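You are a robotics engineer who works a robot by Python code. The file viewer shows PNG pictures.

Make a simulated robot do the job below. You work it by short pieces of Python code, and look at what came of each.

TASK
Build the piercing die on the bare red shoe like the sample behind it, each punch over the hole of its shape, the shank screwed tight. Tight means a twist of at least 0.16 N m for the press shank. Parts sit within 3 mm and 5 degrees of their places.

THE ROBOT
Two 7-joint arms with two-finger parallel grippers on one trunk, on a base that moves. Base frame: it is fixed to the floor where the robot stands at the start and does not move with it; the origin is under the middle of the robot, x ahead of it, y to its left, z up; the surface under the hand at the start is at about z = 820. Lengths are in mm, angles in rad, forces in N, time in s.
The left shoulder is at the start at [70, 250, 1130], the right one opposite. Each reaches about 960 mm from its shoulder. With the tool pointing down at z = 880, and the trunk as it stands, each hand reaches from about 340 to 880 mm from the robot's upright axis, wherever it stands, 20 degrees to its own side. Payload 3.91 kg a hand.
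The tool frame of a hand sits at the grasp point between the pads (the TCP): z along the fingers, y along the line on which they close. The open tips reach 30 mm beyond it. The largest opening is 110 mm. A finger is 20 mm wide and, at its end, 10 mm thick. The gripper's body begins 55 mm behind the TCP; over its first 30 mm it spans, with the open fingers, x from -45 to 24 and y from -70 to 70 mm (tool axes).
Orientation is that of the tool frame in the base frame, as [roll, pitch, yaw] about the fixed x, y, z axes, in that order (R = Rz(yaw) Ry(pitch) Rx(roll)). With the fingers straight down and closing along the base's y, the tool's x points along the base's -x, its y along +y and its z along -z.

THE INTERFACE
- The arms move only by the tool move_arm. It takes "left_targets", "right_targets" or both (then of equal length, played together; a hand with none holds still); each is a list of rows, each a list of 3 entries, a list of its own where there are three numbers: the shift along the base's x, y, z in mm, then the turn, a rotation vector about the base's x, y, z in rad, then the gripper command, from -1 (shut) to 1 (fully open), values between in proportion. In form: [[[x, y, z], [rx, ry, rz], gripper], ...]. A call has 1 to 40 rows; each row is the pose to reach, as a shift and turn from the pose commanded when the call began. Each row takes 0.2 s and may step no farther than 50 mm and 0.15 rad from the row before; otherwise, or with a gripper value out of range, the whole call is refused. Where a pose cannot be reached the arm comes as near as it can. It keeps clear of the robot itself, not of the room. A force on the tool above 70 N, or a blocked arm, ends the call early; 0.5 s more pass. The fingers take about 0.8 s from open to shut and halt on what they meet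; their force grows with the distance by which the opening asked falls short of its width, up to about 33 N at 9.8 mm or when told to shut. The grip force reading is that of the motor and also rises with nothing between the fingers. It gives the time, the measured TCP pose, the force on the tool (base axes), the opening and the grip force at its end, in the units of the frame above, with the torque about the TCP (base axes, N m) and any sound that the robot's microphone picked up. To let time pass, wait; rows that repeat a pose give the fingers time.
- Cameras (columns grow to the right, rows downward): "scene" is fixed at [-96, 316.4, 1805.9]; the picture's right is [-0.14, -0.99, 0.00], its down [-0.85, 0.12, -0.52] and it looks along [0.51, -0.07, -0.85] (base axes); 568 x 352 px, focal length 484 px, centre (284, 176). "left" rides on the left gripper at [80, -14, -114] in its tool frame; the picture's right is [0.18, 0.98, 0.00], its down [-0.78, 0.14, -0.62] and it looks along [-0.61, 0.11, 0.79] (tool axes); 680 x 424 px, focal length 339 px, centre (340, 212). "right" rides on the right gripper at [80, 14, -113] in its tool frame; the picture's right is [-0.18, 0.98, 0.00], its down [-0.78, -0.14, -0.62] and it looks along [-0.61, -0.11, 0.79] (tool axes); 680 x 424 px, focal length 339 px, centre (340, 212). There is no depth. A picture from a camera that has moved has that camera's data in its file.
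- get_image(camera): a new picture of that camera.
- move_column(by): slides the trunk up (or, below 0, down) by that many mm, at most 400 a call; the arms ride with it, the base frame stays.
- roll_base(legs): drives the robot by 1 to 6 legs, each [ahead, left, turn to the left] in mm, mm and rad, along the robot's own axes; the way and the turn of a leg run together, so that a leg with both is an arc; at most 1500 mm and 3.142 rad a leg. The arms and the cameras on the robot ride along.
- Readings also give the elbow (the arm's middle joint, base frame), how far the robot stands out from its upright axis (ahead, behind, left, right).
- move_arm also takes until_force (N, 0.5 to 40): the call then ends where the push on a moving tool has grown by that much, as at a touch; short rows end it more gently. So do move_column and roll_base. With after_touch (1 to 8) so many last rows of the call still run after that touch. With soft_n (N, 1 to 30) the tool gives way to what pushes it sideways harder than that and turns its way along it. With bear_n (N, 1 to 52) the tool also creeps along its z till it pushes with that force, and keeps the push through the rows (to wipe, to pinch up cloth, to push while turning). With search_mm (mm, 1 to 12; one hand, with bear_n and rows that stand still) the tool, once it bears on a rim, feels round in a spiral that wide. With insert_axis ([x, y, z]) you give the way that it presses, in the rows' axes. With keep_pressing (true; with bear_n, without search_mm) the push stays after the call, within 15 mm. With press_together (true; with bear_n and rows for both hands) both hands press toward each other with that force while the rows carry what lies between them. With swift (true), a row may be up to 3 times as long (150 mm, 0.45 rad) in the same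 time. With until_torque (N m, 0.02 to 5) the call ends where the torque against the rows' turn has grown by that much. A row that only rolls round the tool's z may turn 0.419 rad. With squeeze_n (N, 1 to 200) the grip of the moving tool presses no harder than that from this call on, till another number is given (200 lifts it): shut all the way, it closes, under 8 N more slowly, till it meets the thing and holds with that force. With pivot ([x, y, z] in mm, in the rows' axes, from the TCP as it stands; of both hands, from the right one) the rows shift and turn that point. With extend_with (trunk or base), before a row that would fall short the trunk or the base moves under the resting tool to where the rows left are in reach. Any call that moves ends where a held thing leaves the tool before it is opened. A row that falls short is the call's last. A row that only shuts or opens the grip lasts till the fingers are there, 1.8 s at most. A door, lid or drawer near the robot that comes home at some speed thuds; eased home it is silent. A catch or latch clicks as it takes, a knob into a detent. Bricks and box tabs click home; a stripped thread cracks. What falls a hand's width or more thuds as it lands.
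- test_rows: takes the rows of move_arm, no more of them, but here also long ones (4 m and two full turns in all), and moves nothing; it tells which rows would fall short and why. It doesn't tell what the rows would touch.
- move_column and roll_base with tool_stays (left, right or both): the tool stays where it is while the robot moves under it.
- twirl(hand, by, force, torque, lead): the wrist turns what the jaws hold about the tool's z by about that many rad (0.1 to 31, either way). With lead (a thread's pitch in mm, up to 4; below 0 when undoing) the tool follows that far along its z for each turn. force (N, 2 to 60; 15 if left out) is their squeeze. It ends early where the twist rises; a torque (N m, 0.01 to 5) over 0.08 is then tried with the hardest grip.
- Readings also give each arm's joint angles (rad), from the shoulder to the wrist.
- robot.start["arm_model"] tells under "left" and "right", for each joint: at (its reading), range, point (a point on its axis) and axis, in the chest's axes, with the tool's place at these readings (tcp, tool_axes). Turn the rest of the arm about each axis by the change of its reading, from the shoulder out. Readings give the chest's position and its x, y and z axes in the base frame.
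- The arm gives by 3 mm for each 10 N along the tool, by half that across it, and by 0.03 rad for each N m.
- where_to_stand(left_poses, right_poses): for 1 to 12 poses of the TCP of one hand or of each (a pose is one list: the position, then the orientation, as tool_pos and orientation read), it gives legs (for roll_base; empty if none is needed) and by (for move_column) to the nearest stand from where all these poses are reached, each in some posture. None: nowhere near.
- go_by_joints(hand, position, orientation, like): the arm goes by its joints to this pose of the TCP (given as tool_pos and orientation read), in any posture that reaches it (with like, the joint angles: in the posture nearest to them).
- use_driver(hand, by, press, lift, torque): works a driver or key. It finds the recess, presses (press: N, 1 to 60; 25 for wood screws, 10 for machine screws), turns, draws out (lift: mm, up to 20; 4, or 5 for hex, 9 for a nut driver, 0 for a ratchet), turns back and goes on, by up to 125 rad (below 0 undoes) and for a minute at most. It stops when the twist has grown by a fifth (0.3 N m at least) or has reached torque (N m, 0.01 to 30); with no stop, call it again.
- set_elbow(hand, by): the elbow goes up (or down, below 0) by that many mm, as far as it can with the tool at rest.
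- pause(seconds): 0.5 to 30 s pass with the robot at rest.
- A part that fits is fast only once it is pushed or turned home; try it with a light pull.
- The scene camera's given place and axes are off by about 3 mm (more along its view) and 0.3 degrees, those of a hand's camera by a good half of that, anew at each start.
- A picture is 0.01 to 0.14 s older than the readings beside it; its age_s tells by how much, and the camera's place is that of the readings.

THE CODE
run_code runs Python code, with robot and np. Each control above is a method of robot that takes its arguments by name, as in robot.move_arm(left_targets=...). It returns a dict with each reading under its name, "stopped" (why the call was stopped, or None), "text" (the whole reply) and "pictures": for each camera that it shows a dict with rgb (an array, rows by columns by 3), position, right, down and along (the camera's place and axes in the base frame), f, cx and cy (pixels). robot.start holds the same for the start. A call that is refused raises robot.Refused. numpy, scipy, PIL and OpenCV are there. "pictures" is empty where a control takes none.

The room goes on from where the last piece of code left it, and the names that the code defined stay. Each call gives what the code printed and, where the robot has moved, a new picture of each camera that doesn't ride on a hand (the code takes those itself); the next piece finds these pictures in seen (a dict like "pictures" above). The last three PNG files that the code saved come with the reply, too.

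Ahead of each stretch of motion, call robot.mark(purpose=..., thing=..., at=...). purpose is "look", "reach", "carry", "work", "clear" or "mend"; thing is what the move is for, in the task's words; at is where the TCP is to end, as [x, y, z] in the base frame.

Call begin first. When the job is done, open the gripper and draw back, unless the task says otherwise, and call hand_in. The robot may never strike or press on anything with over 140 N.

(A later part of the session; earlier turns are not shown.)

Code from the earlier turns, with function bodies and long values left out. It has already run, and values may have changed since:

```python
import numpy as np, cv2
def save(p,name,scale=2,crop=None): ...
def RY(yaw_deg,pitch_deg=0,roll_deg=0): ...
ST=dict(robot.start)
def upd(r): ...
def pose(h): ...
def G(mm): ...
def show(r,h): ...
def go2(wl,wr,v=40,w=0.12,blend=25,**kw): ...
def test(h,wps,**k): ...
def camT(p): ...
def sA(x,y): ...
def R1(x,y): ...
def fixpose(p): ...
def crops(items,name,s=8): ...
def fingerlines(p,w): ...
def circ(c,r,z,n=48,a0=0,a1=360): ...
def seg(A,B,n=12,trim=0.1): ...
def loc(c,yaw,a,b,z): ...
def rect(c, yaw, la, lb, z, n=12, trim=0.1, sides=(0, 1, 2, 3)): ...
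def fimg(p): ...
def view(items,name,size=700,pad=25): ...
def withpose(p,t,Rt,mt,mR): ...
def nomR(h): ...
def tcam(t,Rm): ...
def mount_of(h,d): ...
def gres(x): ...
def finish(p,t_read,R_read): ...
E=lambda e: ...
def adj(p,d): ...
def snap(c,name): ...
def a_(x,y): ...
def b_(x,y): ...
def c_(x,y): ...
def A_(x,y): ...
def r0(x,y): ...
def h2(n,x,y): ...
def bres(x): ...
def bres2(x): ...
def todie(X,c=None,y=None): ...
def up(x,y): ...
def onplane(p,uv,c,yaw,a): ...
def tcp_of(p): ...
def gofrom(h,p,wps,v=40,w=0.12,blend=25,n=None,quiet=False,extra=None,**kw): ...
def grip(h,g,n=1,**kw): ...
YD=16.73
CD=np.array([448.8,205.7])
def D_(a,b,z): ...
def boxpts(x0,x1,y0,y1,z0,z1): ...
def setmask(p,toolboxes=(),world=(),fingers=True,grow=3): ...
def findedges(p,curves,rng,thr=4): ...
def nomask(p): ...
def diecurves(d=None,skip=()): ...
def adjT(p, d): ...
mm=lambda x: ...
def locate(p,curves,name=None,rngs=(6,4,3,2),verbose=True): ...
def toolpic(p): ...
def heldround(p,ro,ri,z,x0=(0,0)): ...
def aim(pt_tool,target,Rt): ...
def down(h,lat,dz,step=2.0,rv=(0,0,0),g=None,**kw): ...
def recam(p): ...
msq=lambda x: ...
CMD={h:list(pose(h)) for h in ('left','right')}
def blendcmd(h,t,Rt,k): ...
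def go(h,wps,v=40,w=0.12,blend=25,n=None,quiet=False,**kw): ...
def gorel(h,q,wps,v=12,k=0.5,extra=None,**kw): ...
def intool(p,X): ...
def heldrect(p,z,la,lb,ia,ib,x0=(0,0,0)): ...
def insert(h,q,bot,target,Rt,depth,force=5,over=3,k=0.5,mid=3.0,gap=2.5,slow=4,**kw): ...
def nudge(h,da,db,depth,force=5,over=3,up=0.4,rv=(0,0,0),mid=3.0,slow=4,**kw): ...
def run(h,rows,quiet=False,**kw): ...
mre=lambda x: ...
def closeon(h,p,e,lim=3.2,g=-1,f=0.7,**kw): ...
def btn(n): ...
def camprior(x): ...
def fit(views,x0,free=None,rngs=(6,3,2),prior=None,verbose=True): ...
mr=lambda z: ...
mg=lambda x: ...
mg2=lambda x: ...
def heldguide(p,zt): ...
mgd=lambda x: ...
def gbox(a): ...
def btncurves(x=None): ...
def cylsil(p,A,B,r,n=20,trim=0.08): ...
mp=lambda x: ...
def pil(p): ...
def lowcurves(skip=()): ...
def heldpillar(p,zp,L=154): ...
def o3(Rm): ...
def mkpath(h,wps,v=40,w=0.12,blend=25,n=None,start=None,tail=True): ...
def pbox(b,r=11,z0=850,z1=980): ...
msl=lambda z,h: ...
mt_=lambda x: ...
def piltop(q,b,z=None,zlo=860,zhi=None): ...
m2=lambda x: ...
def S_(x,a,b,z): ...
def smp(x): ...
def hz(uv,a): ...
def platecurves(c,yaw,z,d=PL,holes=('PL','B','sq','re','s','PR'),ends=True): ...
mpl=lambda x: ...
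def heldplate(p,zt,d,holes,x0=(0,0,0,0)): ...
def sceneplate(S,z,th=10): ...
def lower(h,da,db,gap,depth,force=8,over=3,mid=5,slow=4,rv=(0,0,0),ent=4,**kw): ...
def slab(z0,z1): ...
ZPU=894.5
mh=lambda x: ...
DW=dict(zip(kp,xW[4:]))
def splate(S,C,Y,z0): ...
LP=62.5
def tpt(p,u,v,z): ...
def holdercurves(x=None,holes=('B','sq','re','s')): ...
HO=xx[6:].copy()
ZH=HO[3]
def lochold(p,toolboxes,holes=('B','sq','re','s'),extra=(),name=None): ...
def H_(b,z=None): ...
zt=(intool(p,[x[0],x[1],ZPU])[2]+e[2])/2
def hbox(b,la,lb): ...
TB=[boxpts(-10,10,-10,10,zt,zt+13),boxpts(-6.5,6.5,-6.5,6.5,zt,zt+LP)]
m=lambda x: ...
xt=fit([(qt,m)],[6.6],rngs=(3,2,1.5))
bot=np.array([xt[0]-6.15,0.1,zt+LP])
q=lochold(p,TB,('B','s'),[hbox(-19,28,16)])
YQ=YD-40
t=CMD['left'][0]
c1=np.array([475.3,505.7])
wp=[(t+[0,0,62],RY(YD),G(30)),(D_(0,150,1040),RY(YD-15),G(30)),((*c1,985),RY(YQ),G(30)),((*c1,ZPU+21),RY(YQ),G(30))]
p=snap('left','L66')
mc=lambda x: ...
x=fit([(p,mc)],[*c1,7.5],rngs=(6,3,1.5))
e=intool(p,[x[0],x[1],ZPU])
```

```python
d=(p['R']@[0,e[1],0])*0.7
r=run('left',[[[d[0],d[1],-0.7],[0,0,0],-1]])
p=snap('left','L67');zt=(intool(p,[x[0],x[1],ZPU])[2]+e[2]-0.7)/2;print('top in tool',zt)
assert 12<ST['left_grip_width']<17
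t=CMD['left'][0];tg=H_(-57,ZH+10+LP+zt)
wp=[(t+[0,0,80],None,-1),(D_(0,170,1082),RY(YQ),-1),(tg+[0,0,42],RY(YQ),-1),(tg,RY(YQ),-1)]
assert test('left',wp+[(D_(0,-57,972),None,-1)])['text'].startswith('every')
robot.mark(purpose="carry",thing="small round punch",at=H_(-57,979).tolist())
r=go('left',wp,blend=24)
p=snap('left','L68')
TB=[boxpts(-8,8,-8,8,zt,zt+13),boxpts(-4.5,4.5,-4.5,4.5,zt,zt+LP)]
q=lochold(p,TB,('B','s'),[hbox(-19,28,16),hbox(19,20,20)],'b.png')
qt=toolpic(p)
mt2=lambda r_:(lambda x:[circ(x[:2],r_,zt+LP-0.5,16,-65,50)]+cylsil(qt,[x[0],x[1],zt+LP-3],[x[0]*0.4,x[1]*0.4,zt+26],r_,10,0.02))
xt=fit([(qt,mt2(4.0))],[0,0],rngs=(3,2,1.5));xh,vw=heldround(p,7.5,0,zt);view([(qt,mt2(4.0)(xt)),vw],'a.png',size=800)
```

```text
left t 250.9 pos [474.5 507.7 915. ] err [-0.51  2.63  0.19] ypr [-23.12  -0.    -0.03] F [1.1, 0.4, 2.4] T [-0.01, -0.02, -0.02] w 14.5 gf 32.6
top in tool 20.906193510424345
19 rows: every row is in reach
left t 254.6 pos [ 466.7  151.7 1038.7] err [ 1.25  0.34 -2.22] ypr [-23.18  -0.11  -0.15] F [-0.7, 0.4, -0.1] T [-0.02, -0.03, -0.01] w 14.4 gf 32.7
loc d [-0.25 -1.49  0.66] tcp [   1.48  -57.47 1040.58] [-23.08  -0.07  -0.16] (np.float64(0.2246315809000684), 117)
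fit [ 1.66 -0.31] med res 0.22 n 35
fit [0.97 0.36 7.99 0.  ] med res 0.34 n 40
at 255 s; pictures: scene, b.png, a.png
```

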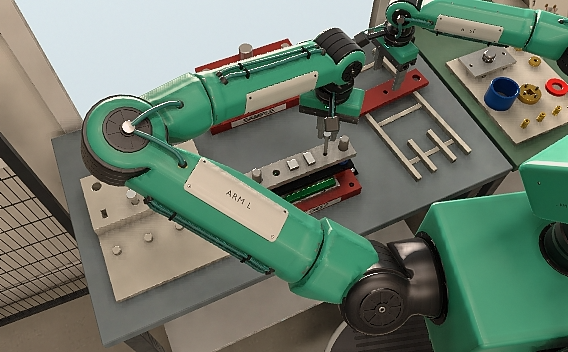

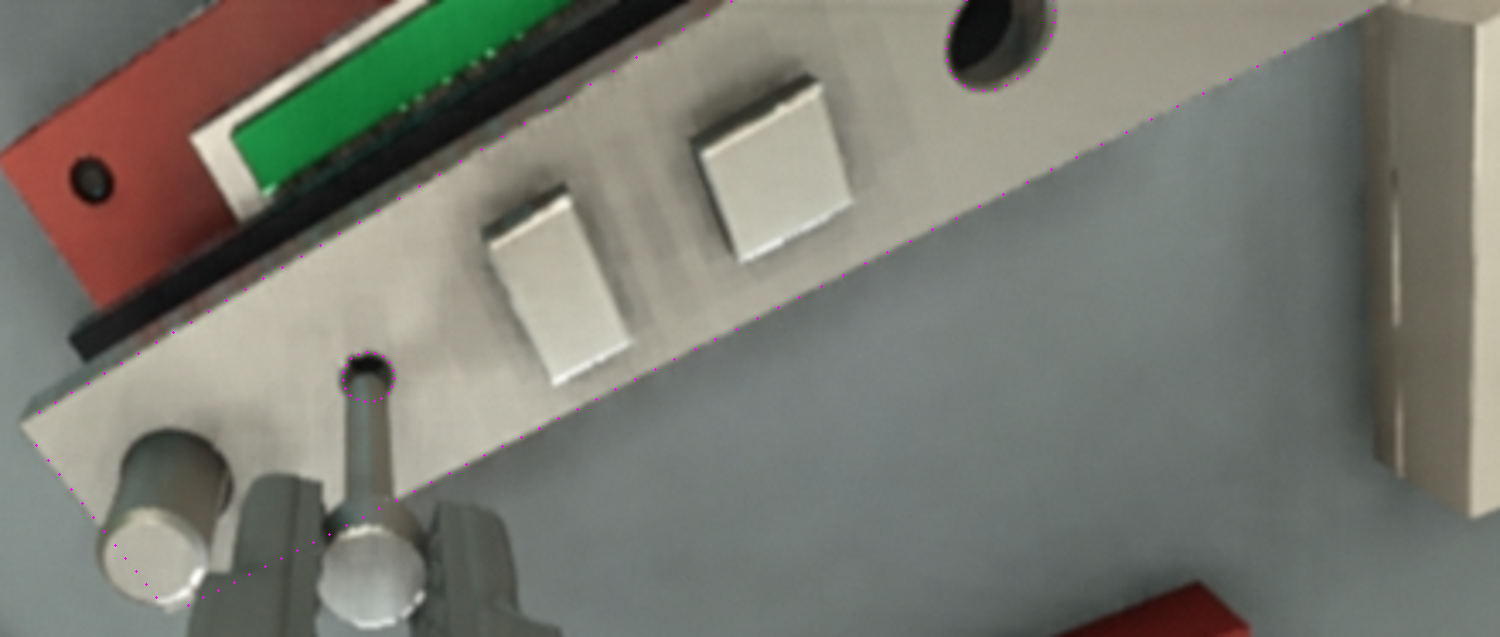

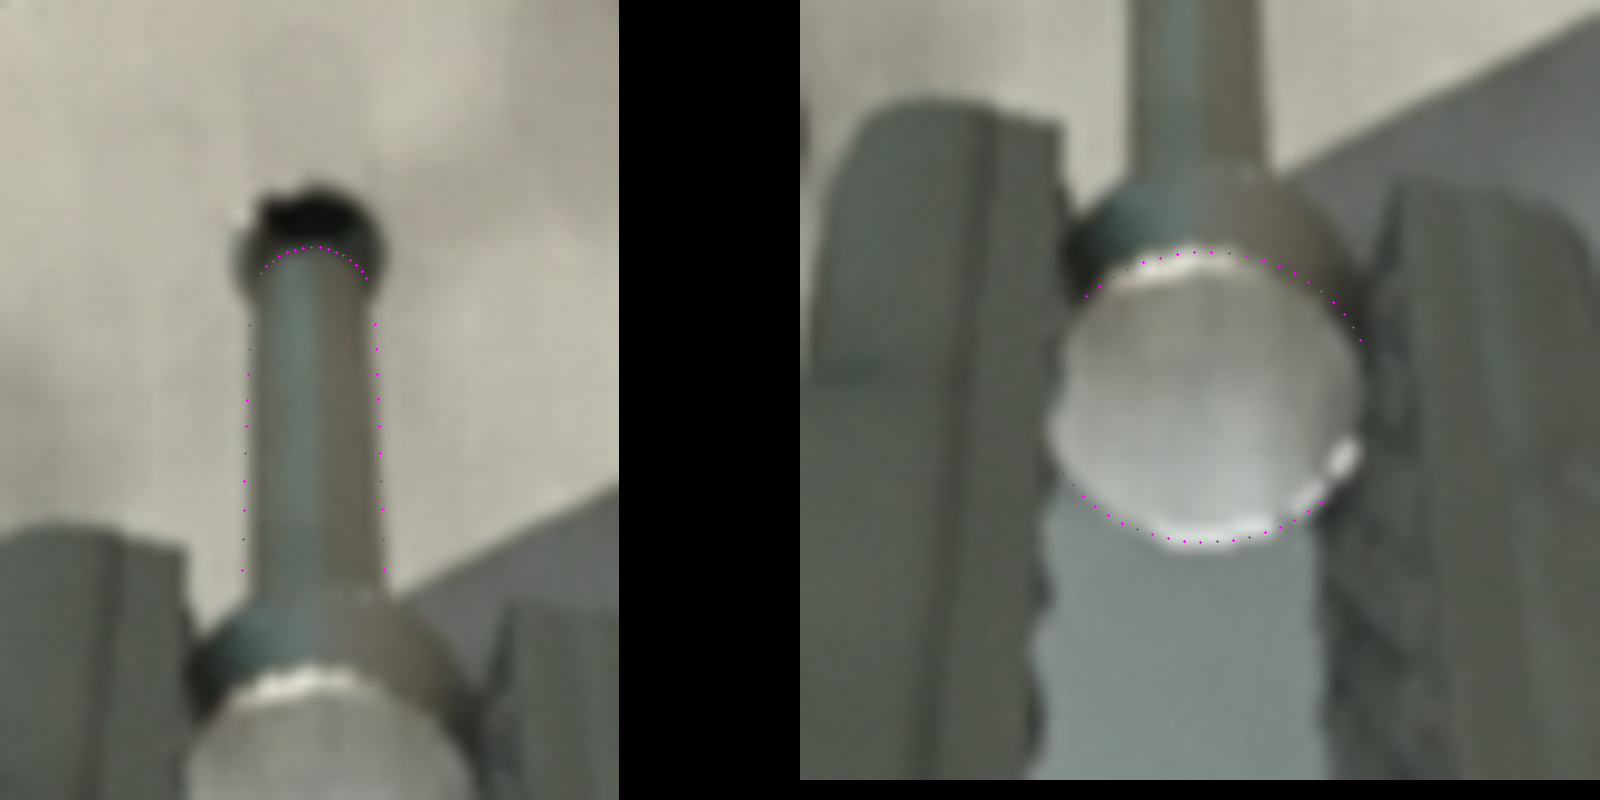

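```python
bot=np.array([1.9,-0.2,zt+LP])
r,got=insert('left',q,bot,H_(-57),RY(YQ,0.6),51,k=0.5,force=6,over=1.5,mid=5,slow=7)
p=snap('left','L69');q=lochold(p,TB,('B',),[hbox(-19,28,16),hbox(19,20,20)])
print('tip',todie(q['tcp']+q['R']@bot,CD,YD),'head top',(q['tcp']+q['R']@[0,0,zt])[2]);save(p,'a.png',5,(240,60,460,230))
```

```text
shift to entry [  0.47   0.65 -10.11] turn [-0.16 -0.61 -0.16]
left t 258.5 pos [466.2 151.8 978.2] err [ 0.24 -0.22 -0.04] ypr [-23.41   0.8   -0.15] F [0.1, -1.3, 0.1] T [-0.06, 0.04, 0.02] w 14.4 gf 32.9
rows 18 went in about 50.4 of 51.0
loc d [ 0.23 -0.83 -0.21] tcp [  1.72 -57.51 978.62] [-23.37   0.77  -0.18] (np.float64(0.2696483446624828), 108)
tip [  0.83 -57.37 895.2 ] head top 957.7169262069244
at 259 s; pictures: scene, a.png
```

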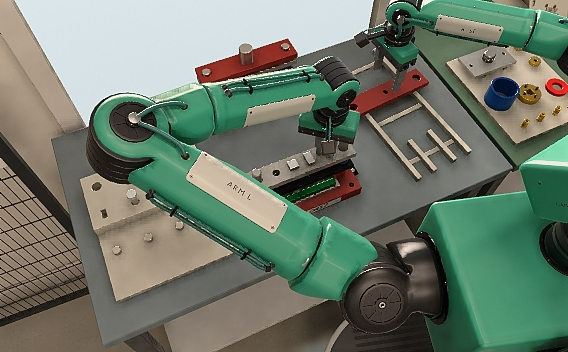

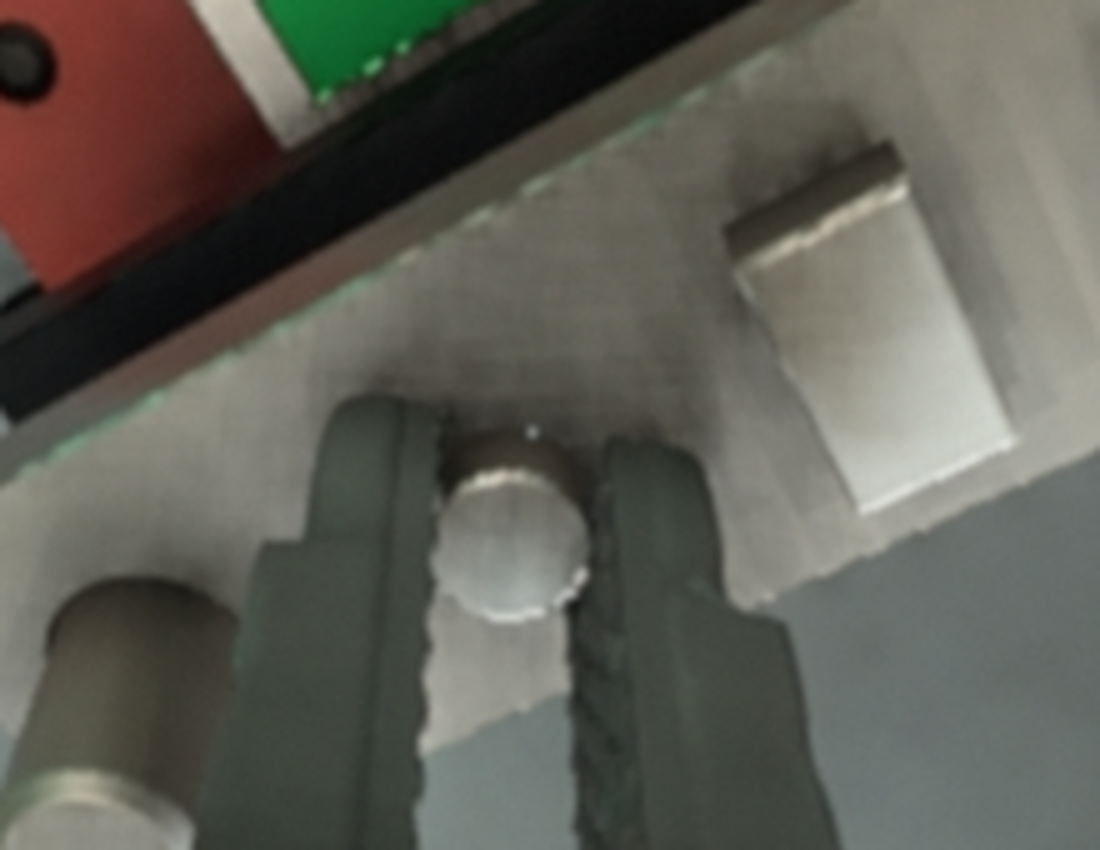

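```python
robot.mark(purpose="clear",thing="small round punch",at=pose('left')[0].tolist())
r=grip('left',G(21))
t=CMD['left'][0];c1=np.array([454.3,572.7])
wp=[(t+[0,0,62],RY(YQ),G(22)),(D_(0,150,1040),RY(YQ),G(34)),((*c1,985),RY(YQ),G(36)),((*c1,ZPU+21),RY(YQ),G(36))]
assert test('left',wp,blend=22)['text'].startswith('every')
robot.mark(purpose="reach",thing="large round punch",at=[*c1,ZPU+21])
r=go('left',wp,blend=22)
p=snap('left','L70');setmask(p)
x=fit([(p,mc)],[*c1,10.5],rngs=(6,3,1.5));e=intool(p,[x[0],x[1],ZPU]);print(e)
view([(p,mc(x))],'a.png',size=850,pad=50)
save(snap('scene','S9'),'b.png',8,(230,120,370,245))
```

```text
left t 259.3 pos [465.9 152.3 978.2] err [-0.06  0.29 -0.04] ypr [-23.41   0.74  -0.21] F [0.0, -0.5, 0.0] T [-0.01, -0.03, 0.03] w 21.3 gf 0.0
19 rows: every row is in reach
left t 263.6 pos [454.5 573.1 914.9] err [ 0.2  0.4 -0.6] ypr [-23.53  -0.17  -0.03] F [-0.3, 0.2, 0.4] T [0.0, -0.01, 0.01] w 35.5 gf 0.0
fit [454.97 573.23  10.64] med res 0.23 n 47
[-0.01  0.37 20.86]
at 264 s; pictures: scene, a.png, b.png
```

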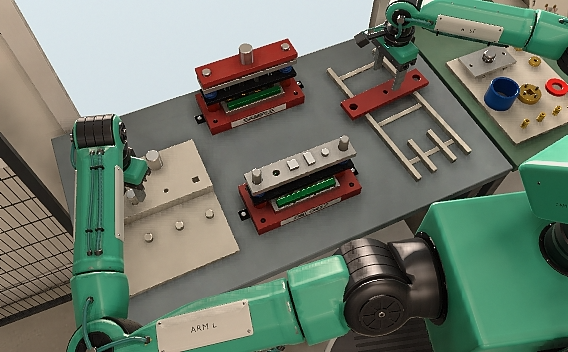

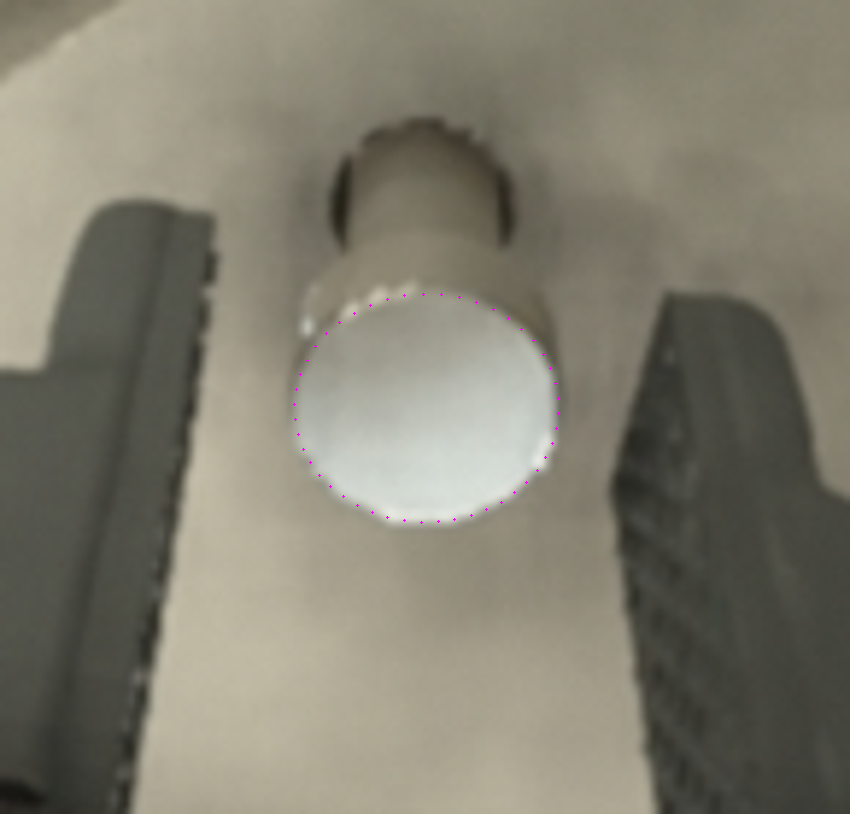

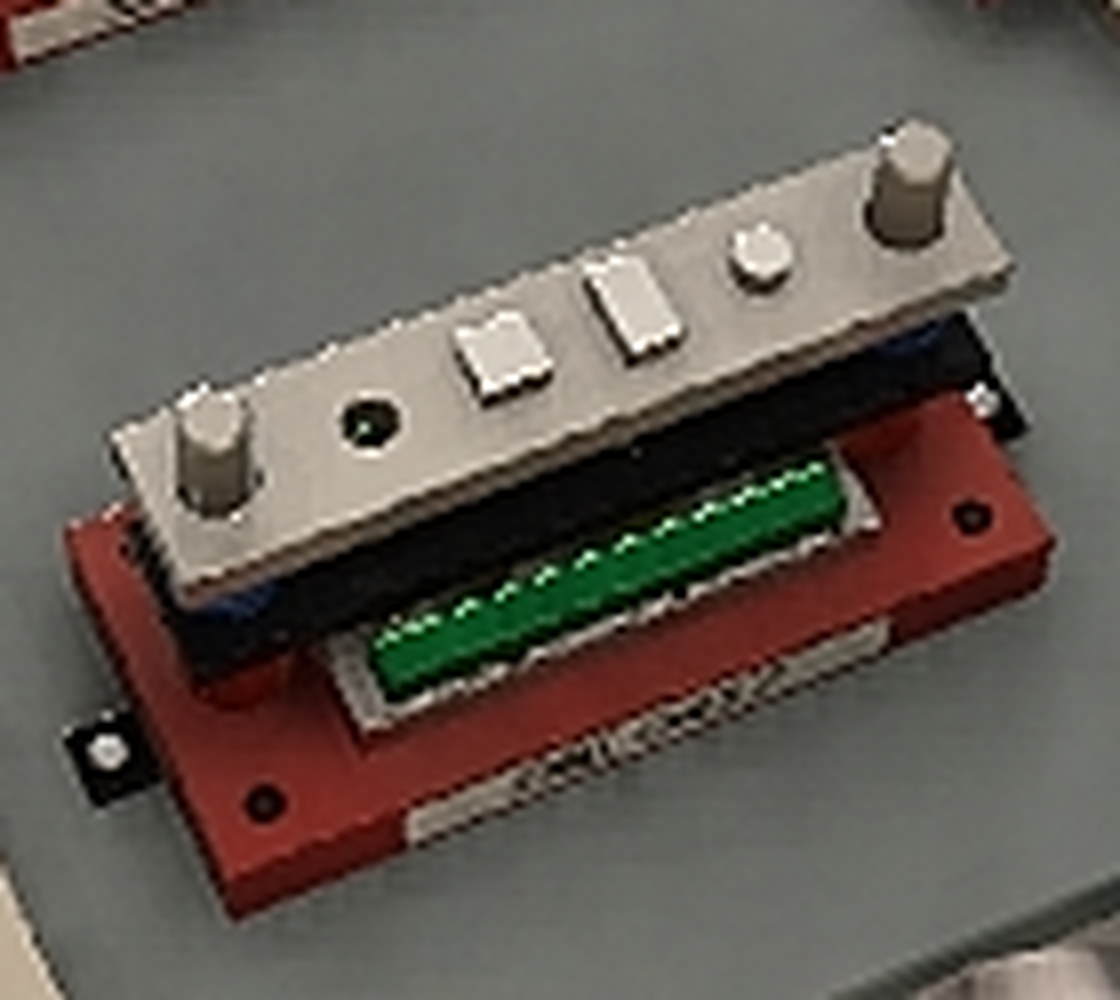

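```python
r=grip('left',-1)
p=snap('left','L71');zt=(intool(p,[x[0],x[1],ZPU])[2]+e[2])/2;print('top in tool',zt)
assert 18<ST['left_grip_width']<24
t=CMD['left'][0];tg=H_(57,ZH+10+LP+zt)
wp=[(t+[0,0,80],None,-1),(D_(0,170,1084),RY(YQ),-1),(tg+[0,0,44],RY(YQ),-1),(tg,RY(YQ),-1)]
robot.mark(purpose="carry",thing="large round punch",at=H_(57,979).tolist())
r=go('left',wp,blend=22)
p=snap('left','L72')
TB=[boxpts(-11,11,-11,11,zt,zt+13),boxpts(-7.5,7.5,-7.5,7.5,zt,zt+LP)]
HB=[hbox(-19,28,16),hbox(19,20,20),hbox(-57,16,16)]
q=lochold(p,TB,('B',),HB,'b.png')
qt=toolpic(p)
m=lambda x:[circ(x[:2],x[2],zt+LP-0.5,16,-65,50)]+cylsil(qt,[x[0],x[1],zt+LP-3],[x[0]*0.4,x[1]*0.4,zt+28],x[2],10,0.02)
xt=fit([(qt,m)],[0.5,0,7.0],rngs=(3,2,1.5));xh,vw=heldround(p,10.7,0,zt);view([(qt,m(xt)),vw],'a.png',size=800)
```

```text
left t 264.5 pos [454.3 572.8 915. ] err [-0.01  0.09 -0.48] ypr [-23.35   0.34   0.09] F [-0.5, 0.2, 0.3] T [-0.02, -0.04, 0.01] w 20.6 gf 33.0
top in tool 20.68944195395326
left t 268.0 pos [ 431.5  259.1 1039.1] err [-1.21 -1.46 -1.6 ] ypr [-23.58   0.06  -0.03] F [-0.1, 0.6, -0.5] T [-0.03, 0.04, 0.02] w 20.6 gf 33.4
loc d [0.2  0.39 0.62] tcp [  -0.77   57.12 1040.98] [-23.47   0.03  -0.06] (np.float64(0.16823502004634883), 111)
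fit [1.8  0.86 6.61] med res 0.25 n 35
fit [ 0.4   0.25 11.08  0.  ] med res 0.35 n 40
at 268 s; pictures: scene, b.png, a.png
```

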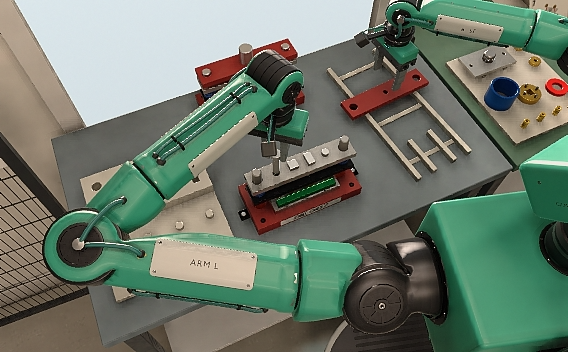

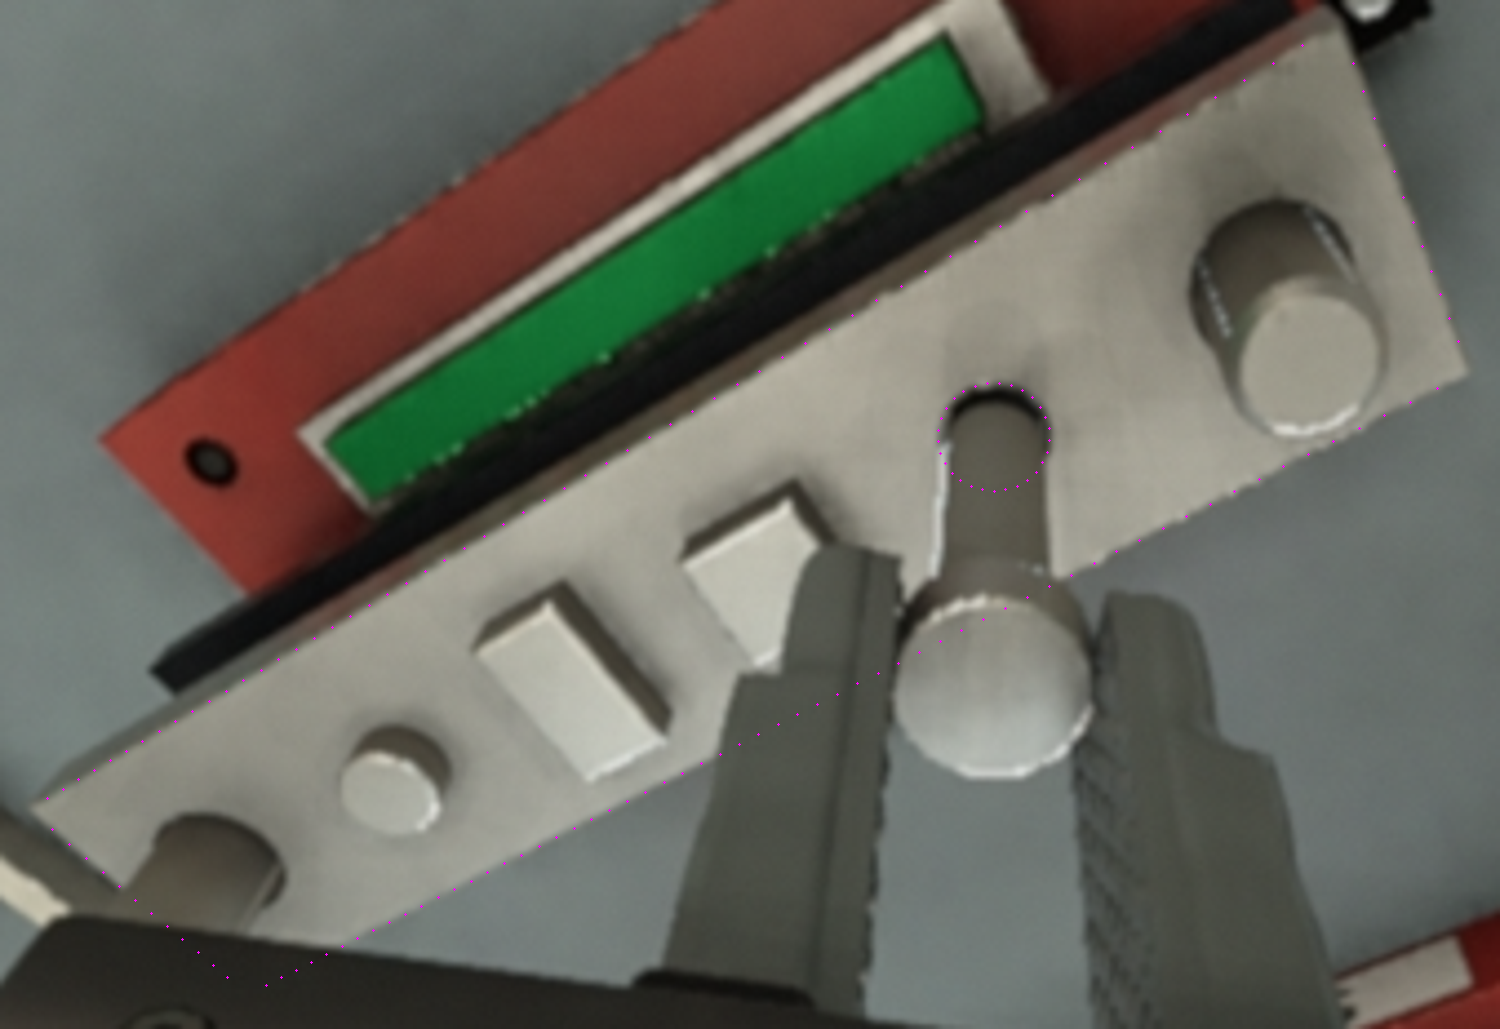

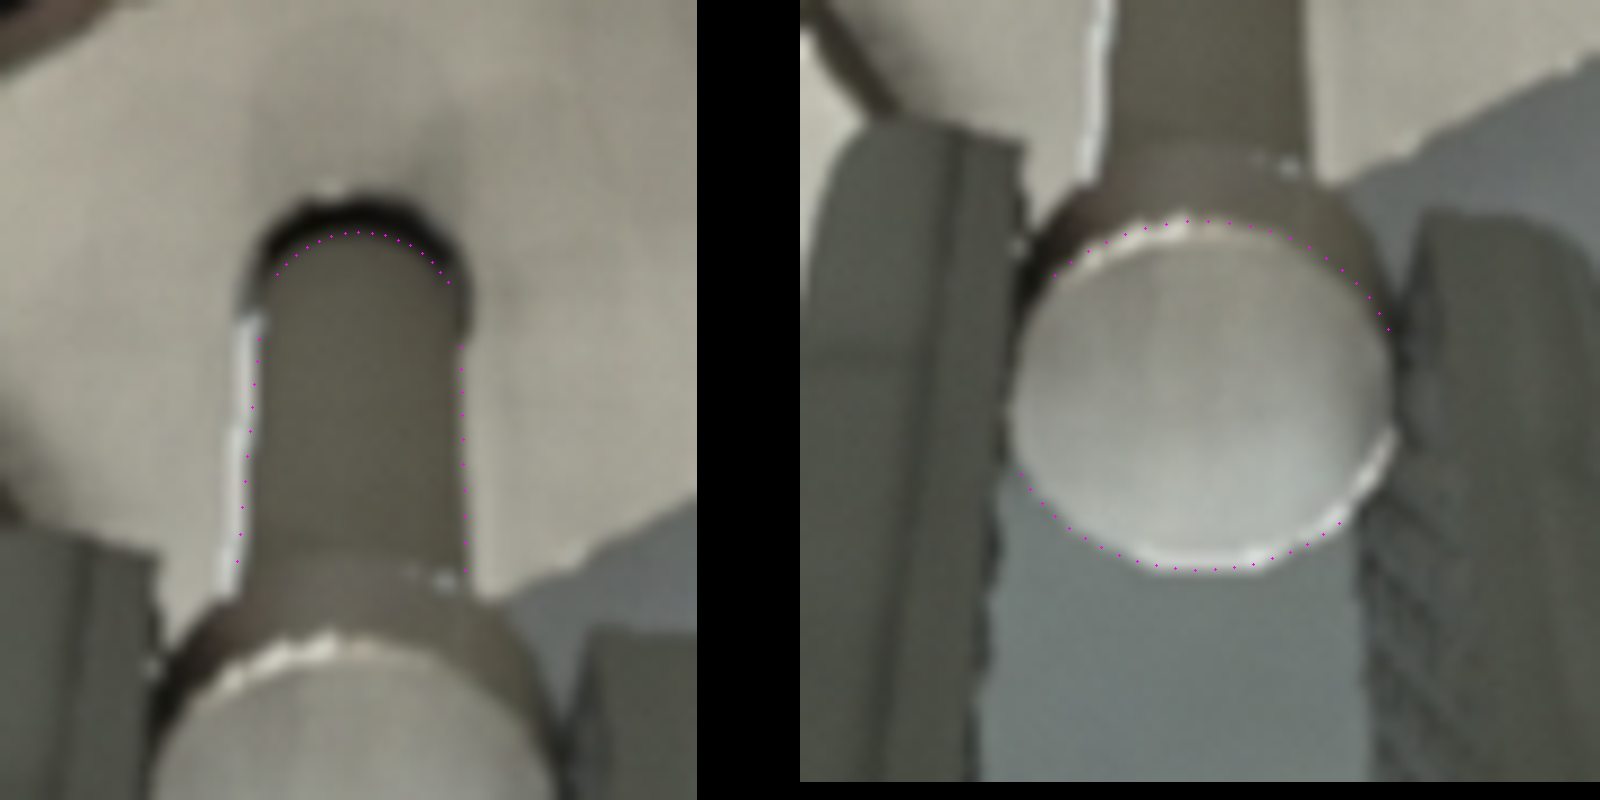

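```python
bot=np.array([1.6,0.4,zt+LP])
r,got=insert('left',q,bot,H_(57),RY(YQ,0.5),51,k=0.5,force=6,over=1.5,mid=5,slow=7)
p=snap('left','L73');q=lochold(p,TB,(),HB)
print('tip',todie(q['tcp']+q['R']@bot,CD,YD),'head top',(q['tcp']+q['R']@[0,0,zt])[2]);save(p,'a.png',5,(240,60,460,230))
```

```text
shift to entry [  1.11  -0.7  -10.41] turn [-0.16 -0.47  0.06]
left t 272.7 pos [433.3 259.1 977.4] err [-0.48 -0.71 -0.34] ypr [-23.47   0.57   0.03] F [0.4, 1.3, 4.1] T [0.02, 0.06, 0.0] w 20.6 gf 33.0
rows 18 went in about 51.3 of 51.0
loc d [ 0.08  0.39 -0.08] tcp [  1.59  56.39 978.22] [-23.5    0.52   0.08] (np.float64(0.17717080293779466), 69)
tip [  1.27  57.33 895.02] head top 957.5303890738498
at 273 s; pictures: scene, a.png
```

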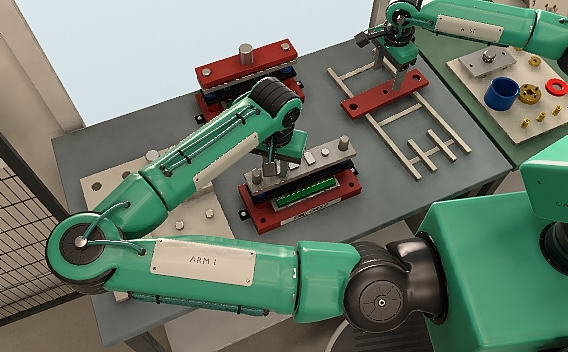

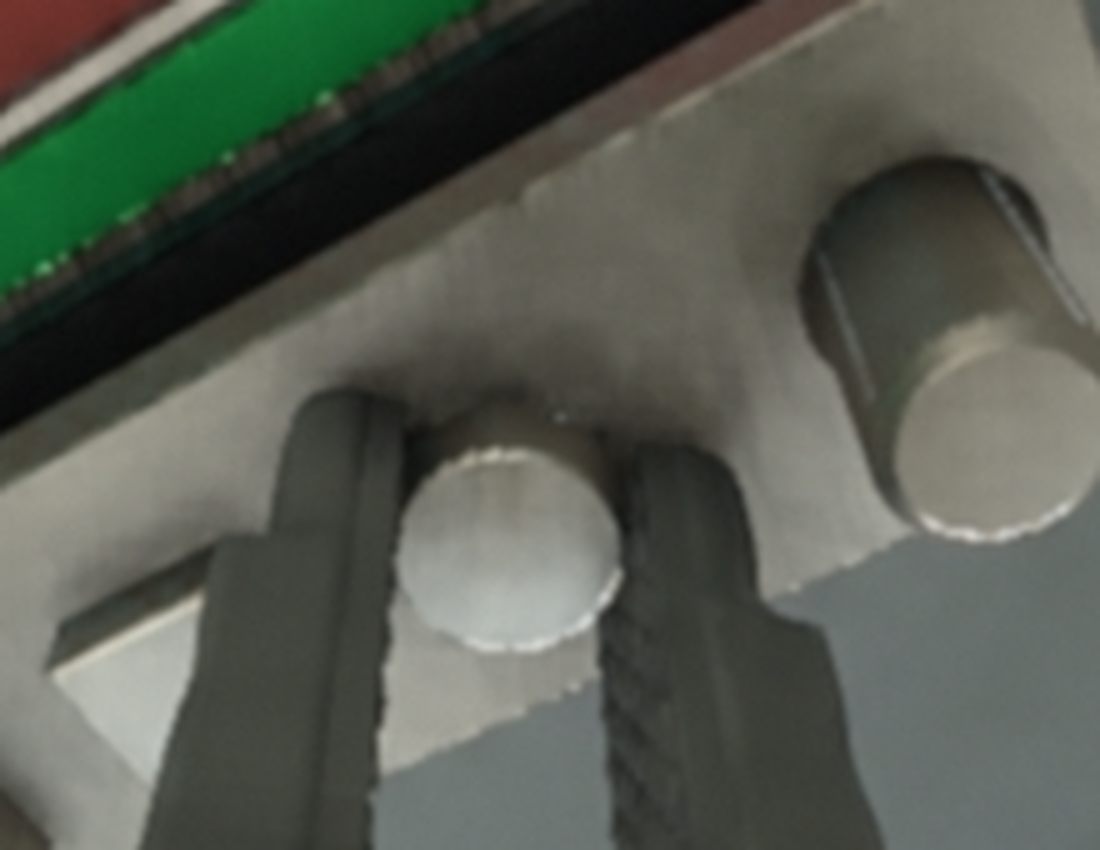

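```python
robot.mark(purpose="clear",thing="large round punch",at=pose('left')[0].tolist())
r=run('left',[[[0,0,1.5],[0,0,0],G(26.5)]])
t=CMD['left'][0];c1=np.array([546.6,527.7])
wp=[(t+[0,0,62],RY(YQ),G(30)),(D_(20,170,1038),RY(YQ+15),G(40)),((*c1,985),RY(YD),G(44)),((*c1,950),RY(YD),G(44))]
assert test('left',wp,blend=22)['text'].startswith('every')
robot.mark(purpose="reach",thing="press shank",at=[*c1,950])
r=go('left',wp,blend=22)
S=snap('scene','S10')
m=lambda x:[circ(H_(57),10.7,x[0])]+rect(H_(19),YD,19.3,19.3,x[1])+rect(H_(-19),YD,27.3,15,x[2])+[circ(H_(-57),7.6,x[3])]
xx=fit([(S,m)],[958.5]*4,rngs=(2,1.5,1))
p=snap('right','R25');setmask(p)
DR=dict(DW);DR['rC']=6.5
mrp=lambda x:platecurves(x[:2],x[2],x[3],dict(DR,w=x[4],rC=x[5],rP=x[6]),('PL','PR','C'))
xR=fit([(p,mrp)],[700,-57.5,21.7,849,50,6.5,10.9],rngs=(5,3,2))
view([(S,m(xx)),(p,mrp(xR))],'a.png',size=850)
save(snap('left','L74'),'l.png',2)
```

```text
left t 273.4 pos [433.  258.5 978.2] err [-0.77 -1.29 -1.03] ypr [-23.47   0.57  -0.03] F [-0.4, 0.7, -0.7] T [0.0, 0.03, -0.02] w 26.5 gf 0.0
15 rows: every row is in reach
left t 276.9 pos [547.1 527.4 949.7] err [ 0.5 -0.3 -0.3] ypr [16.94 -0.06 -0.03] F [0.3, 0.5, 0.0] T [-0.01, -0.05, 0.01] w 44.4 gf 0.1
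fit [957.22 957.54 956.6  956.7 ] med res 0.15 n 191
fit [698.75 -57.64  21.82 848.28  56.08   6.33  10.38] med res 0.17 n 137
at 277 s; pictures: scene, a.png, l.png
```

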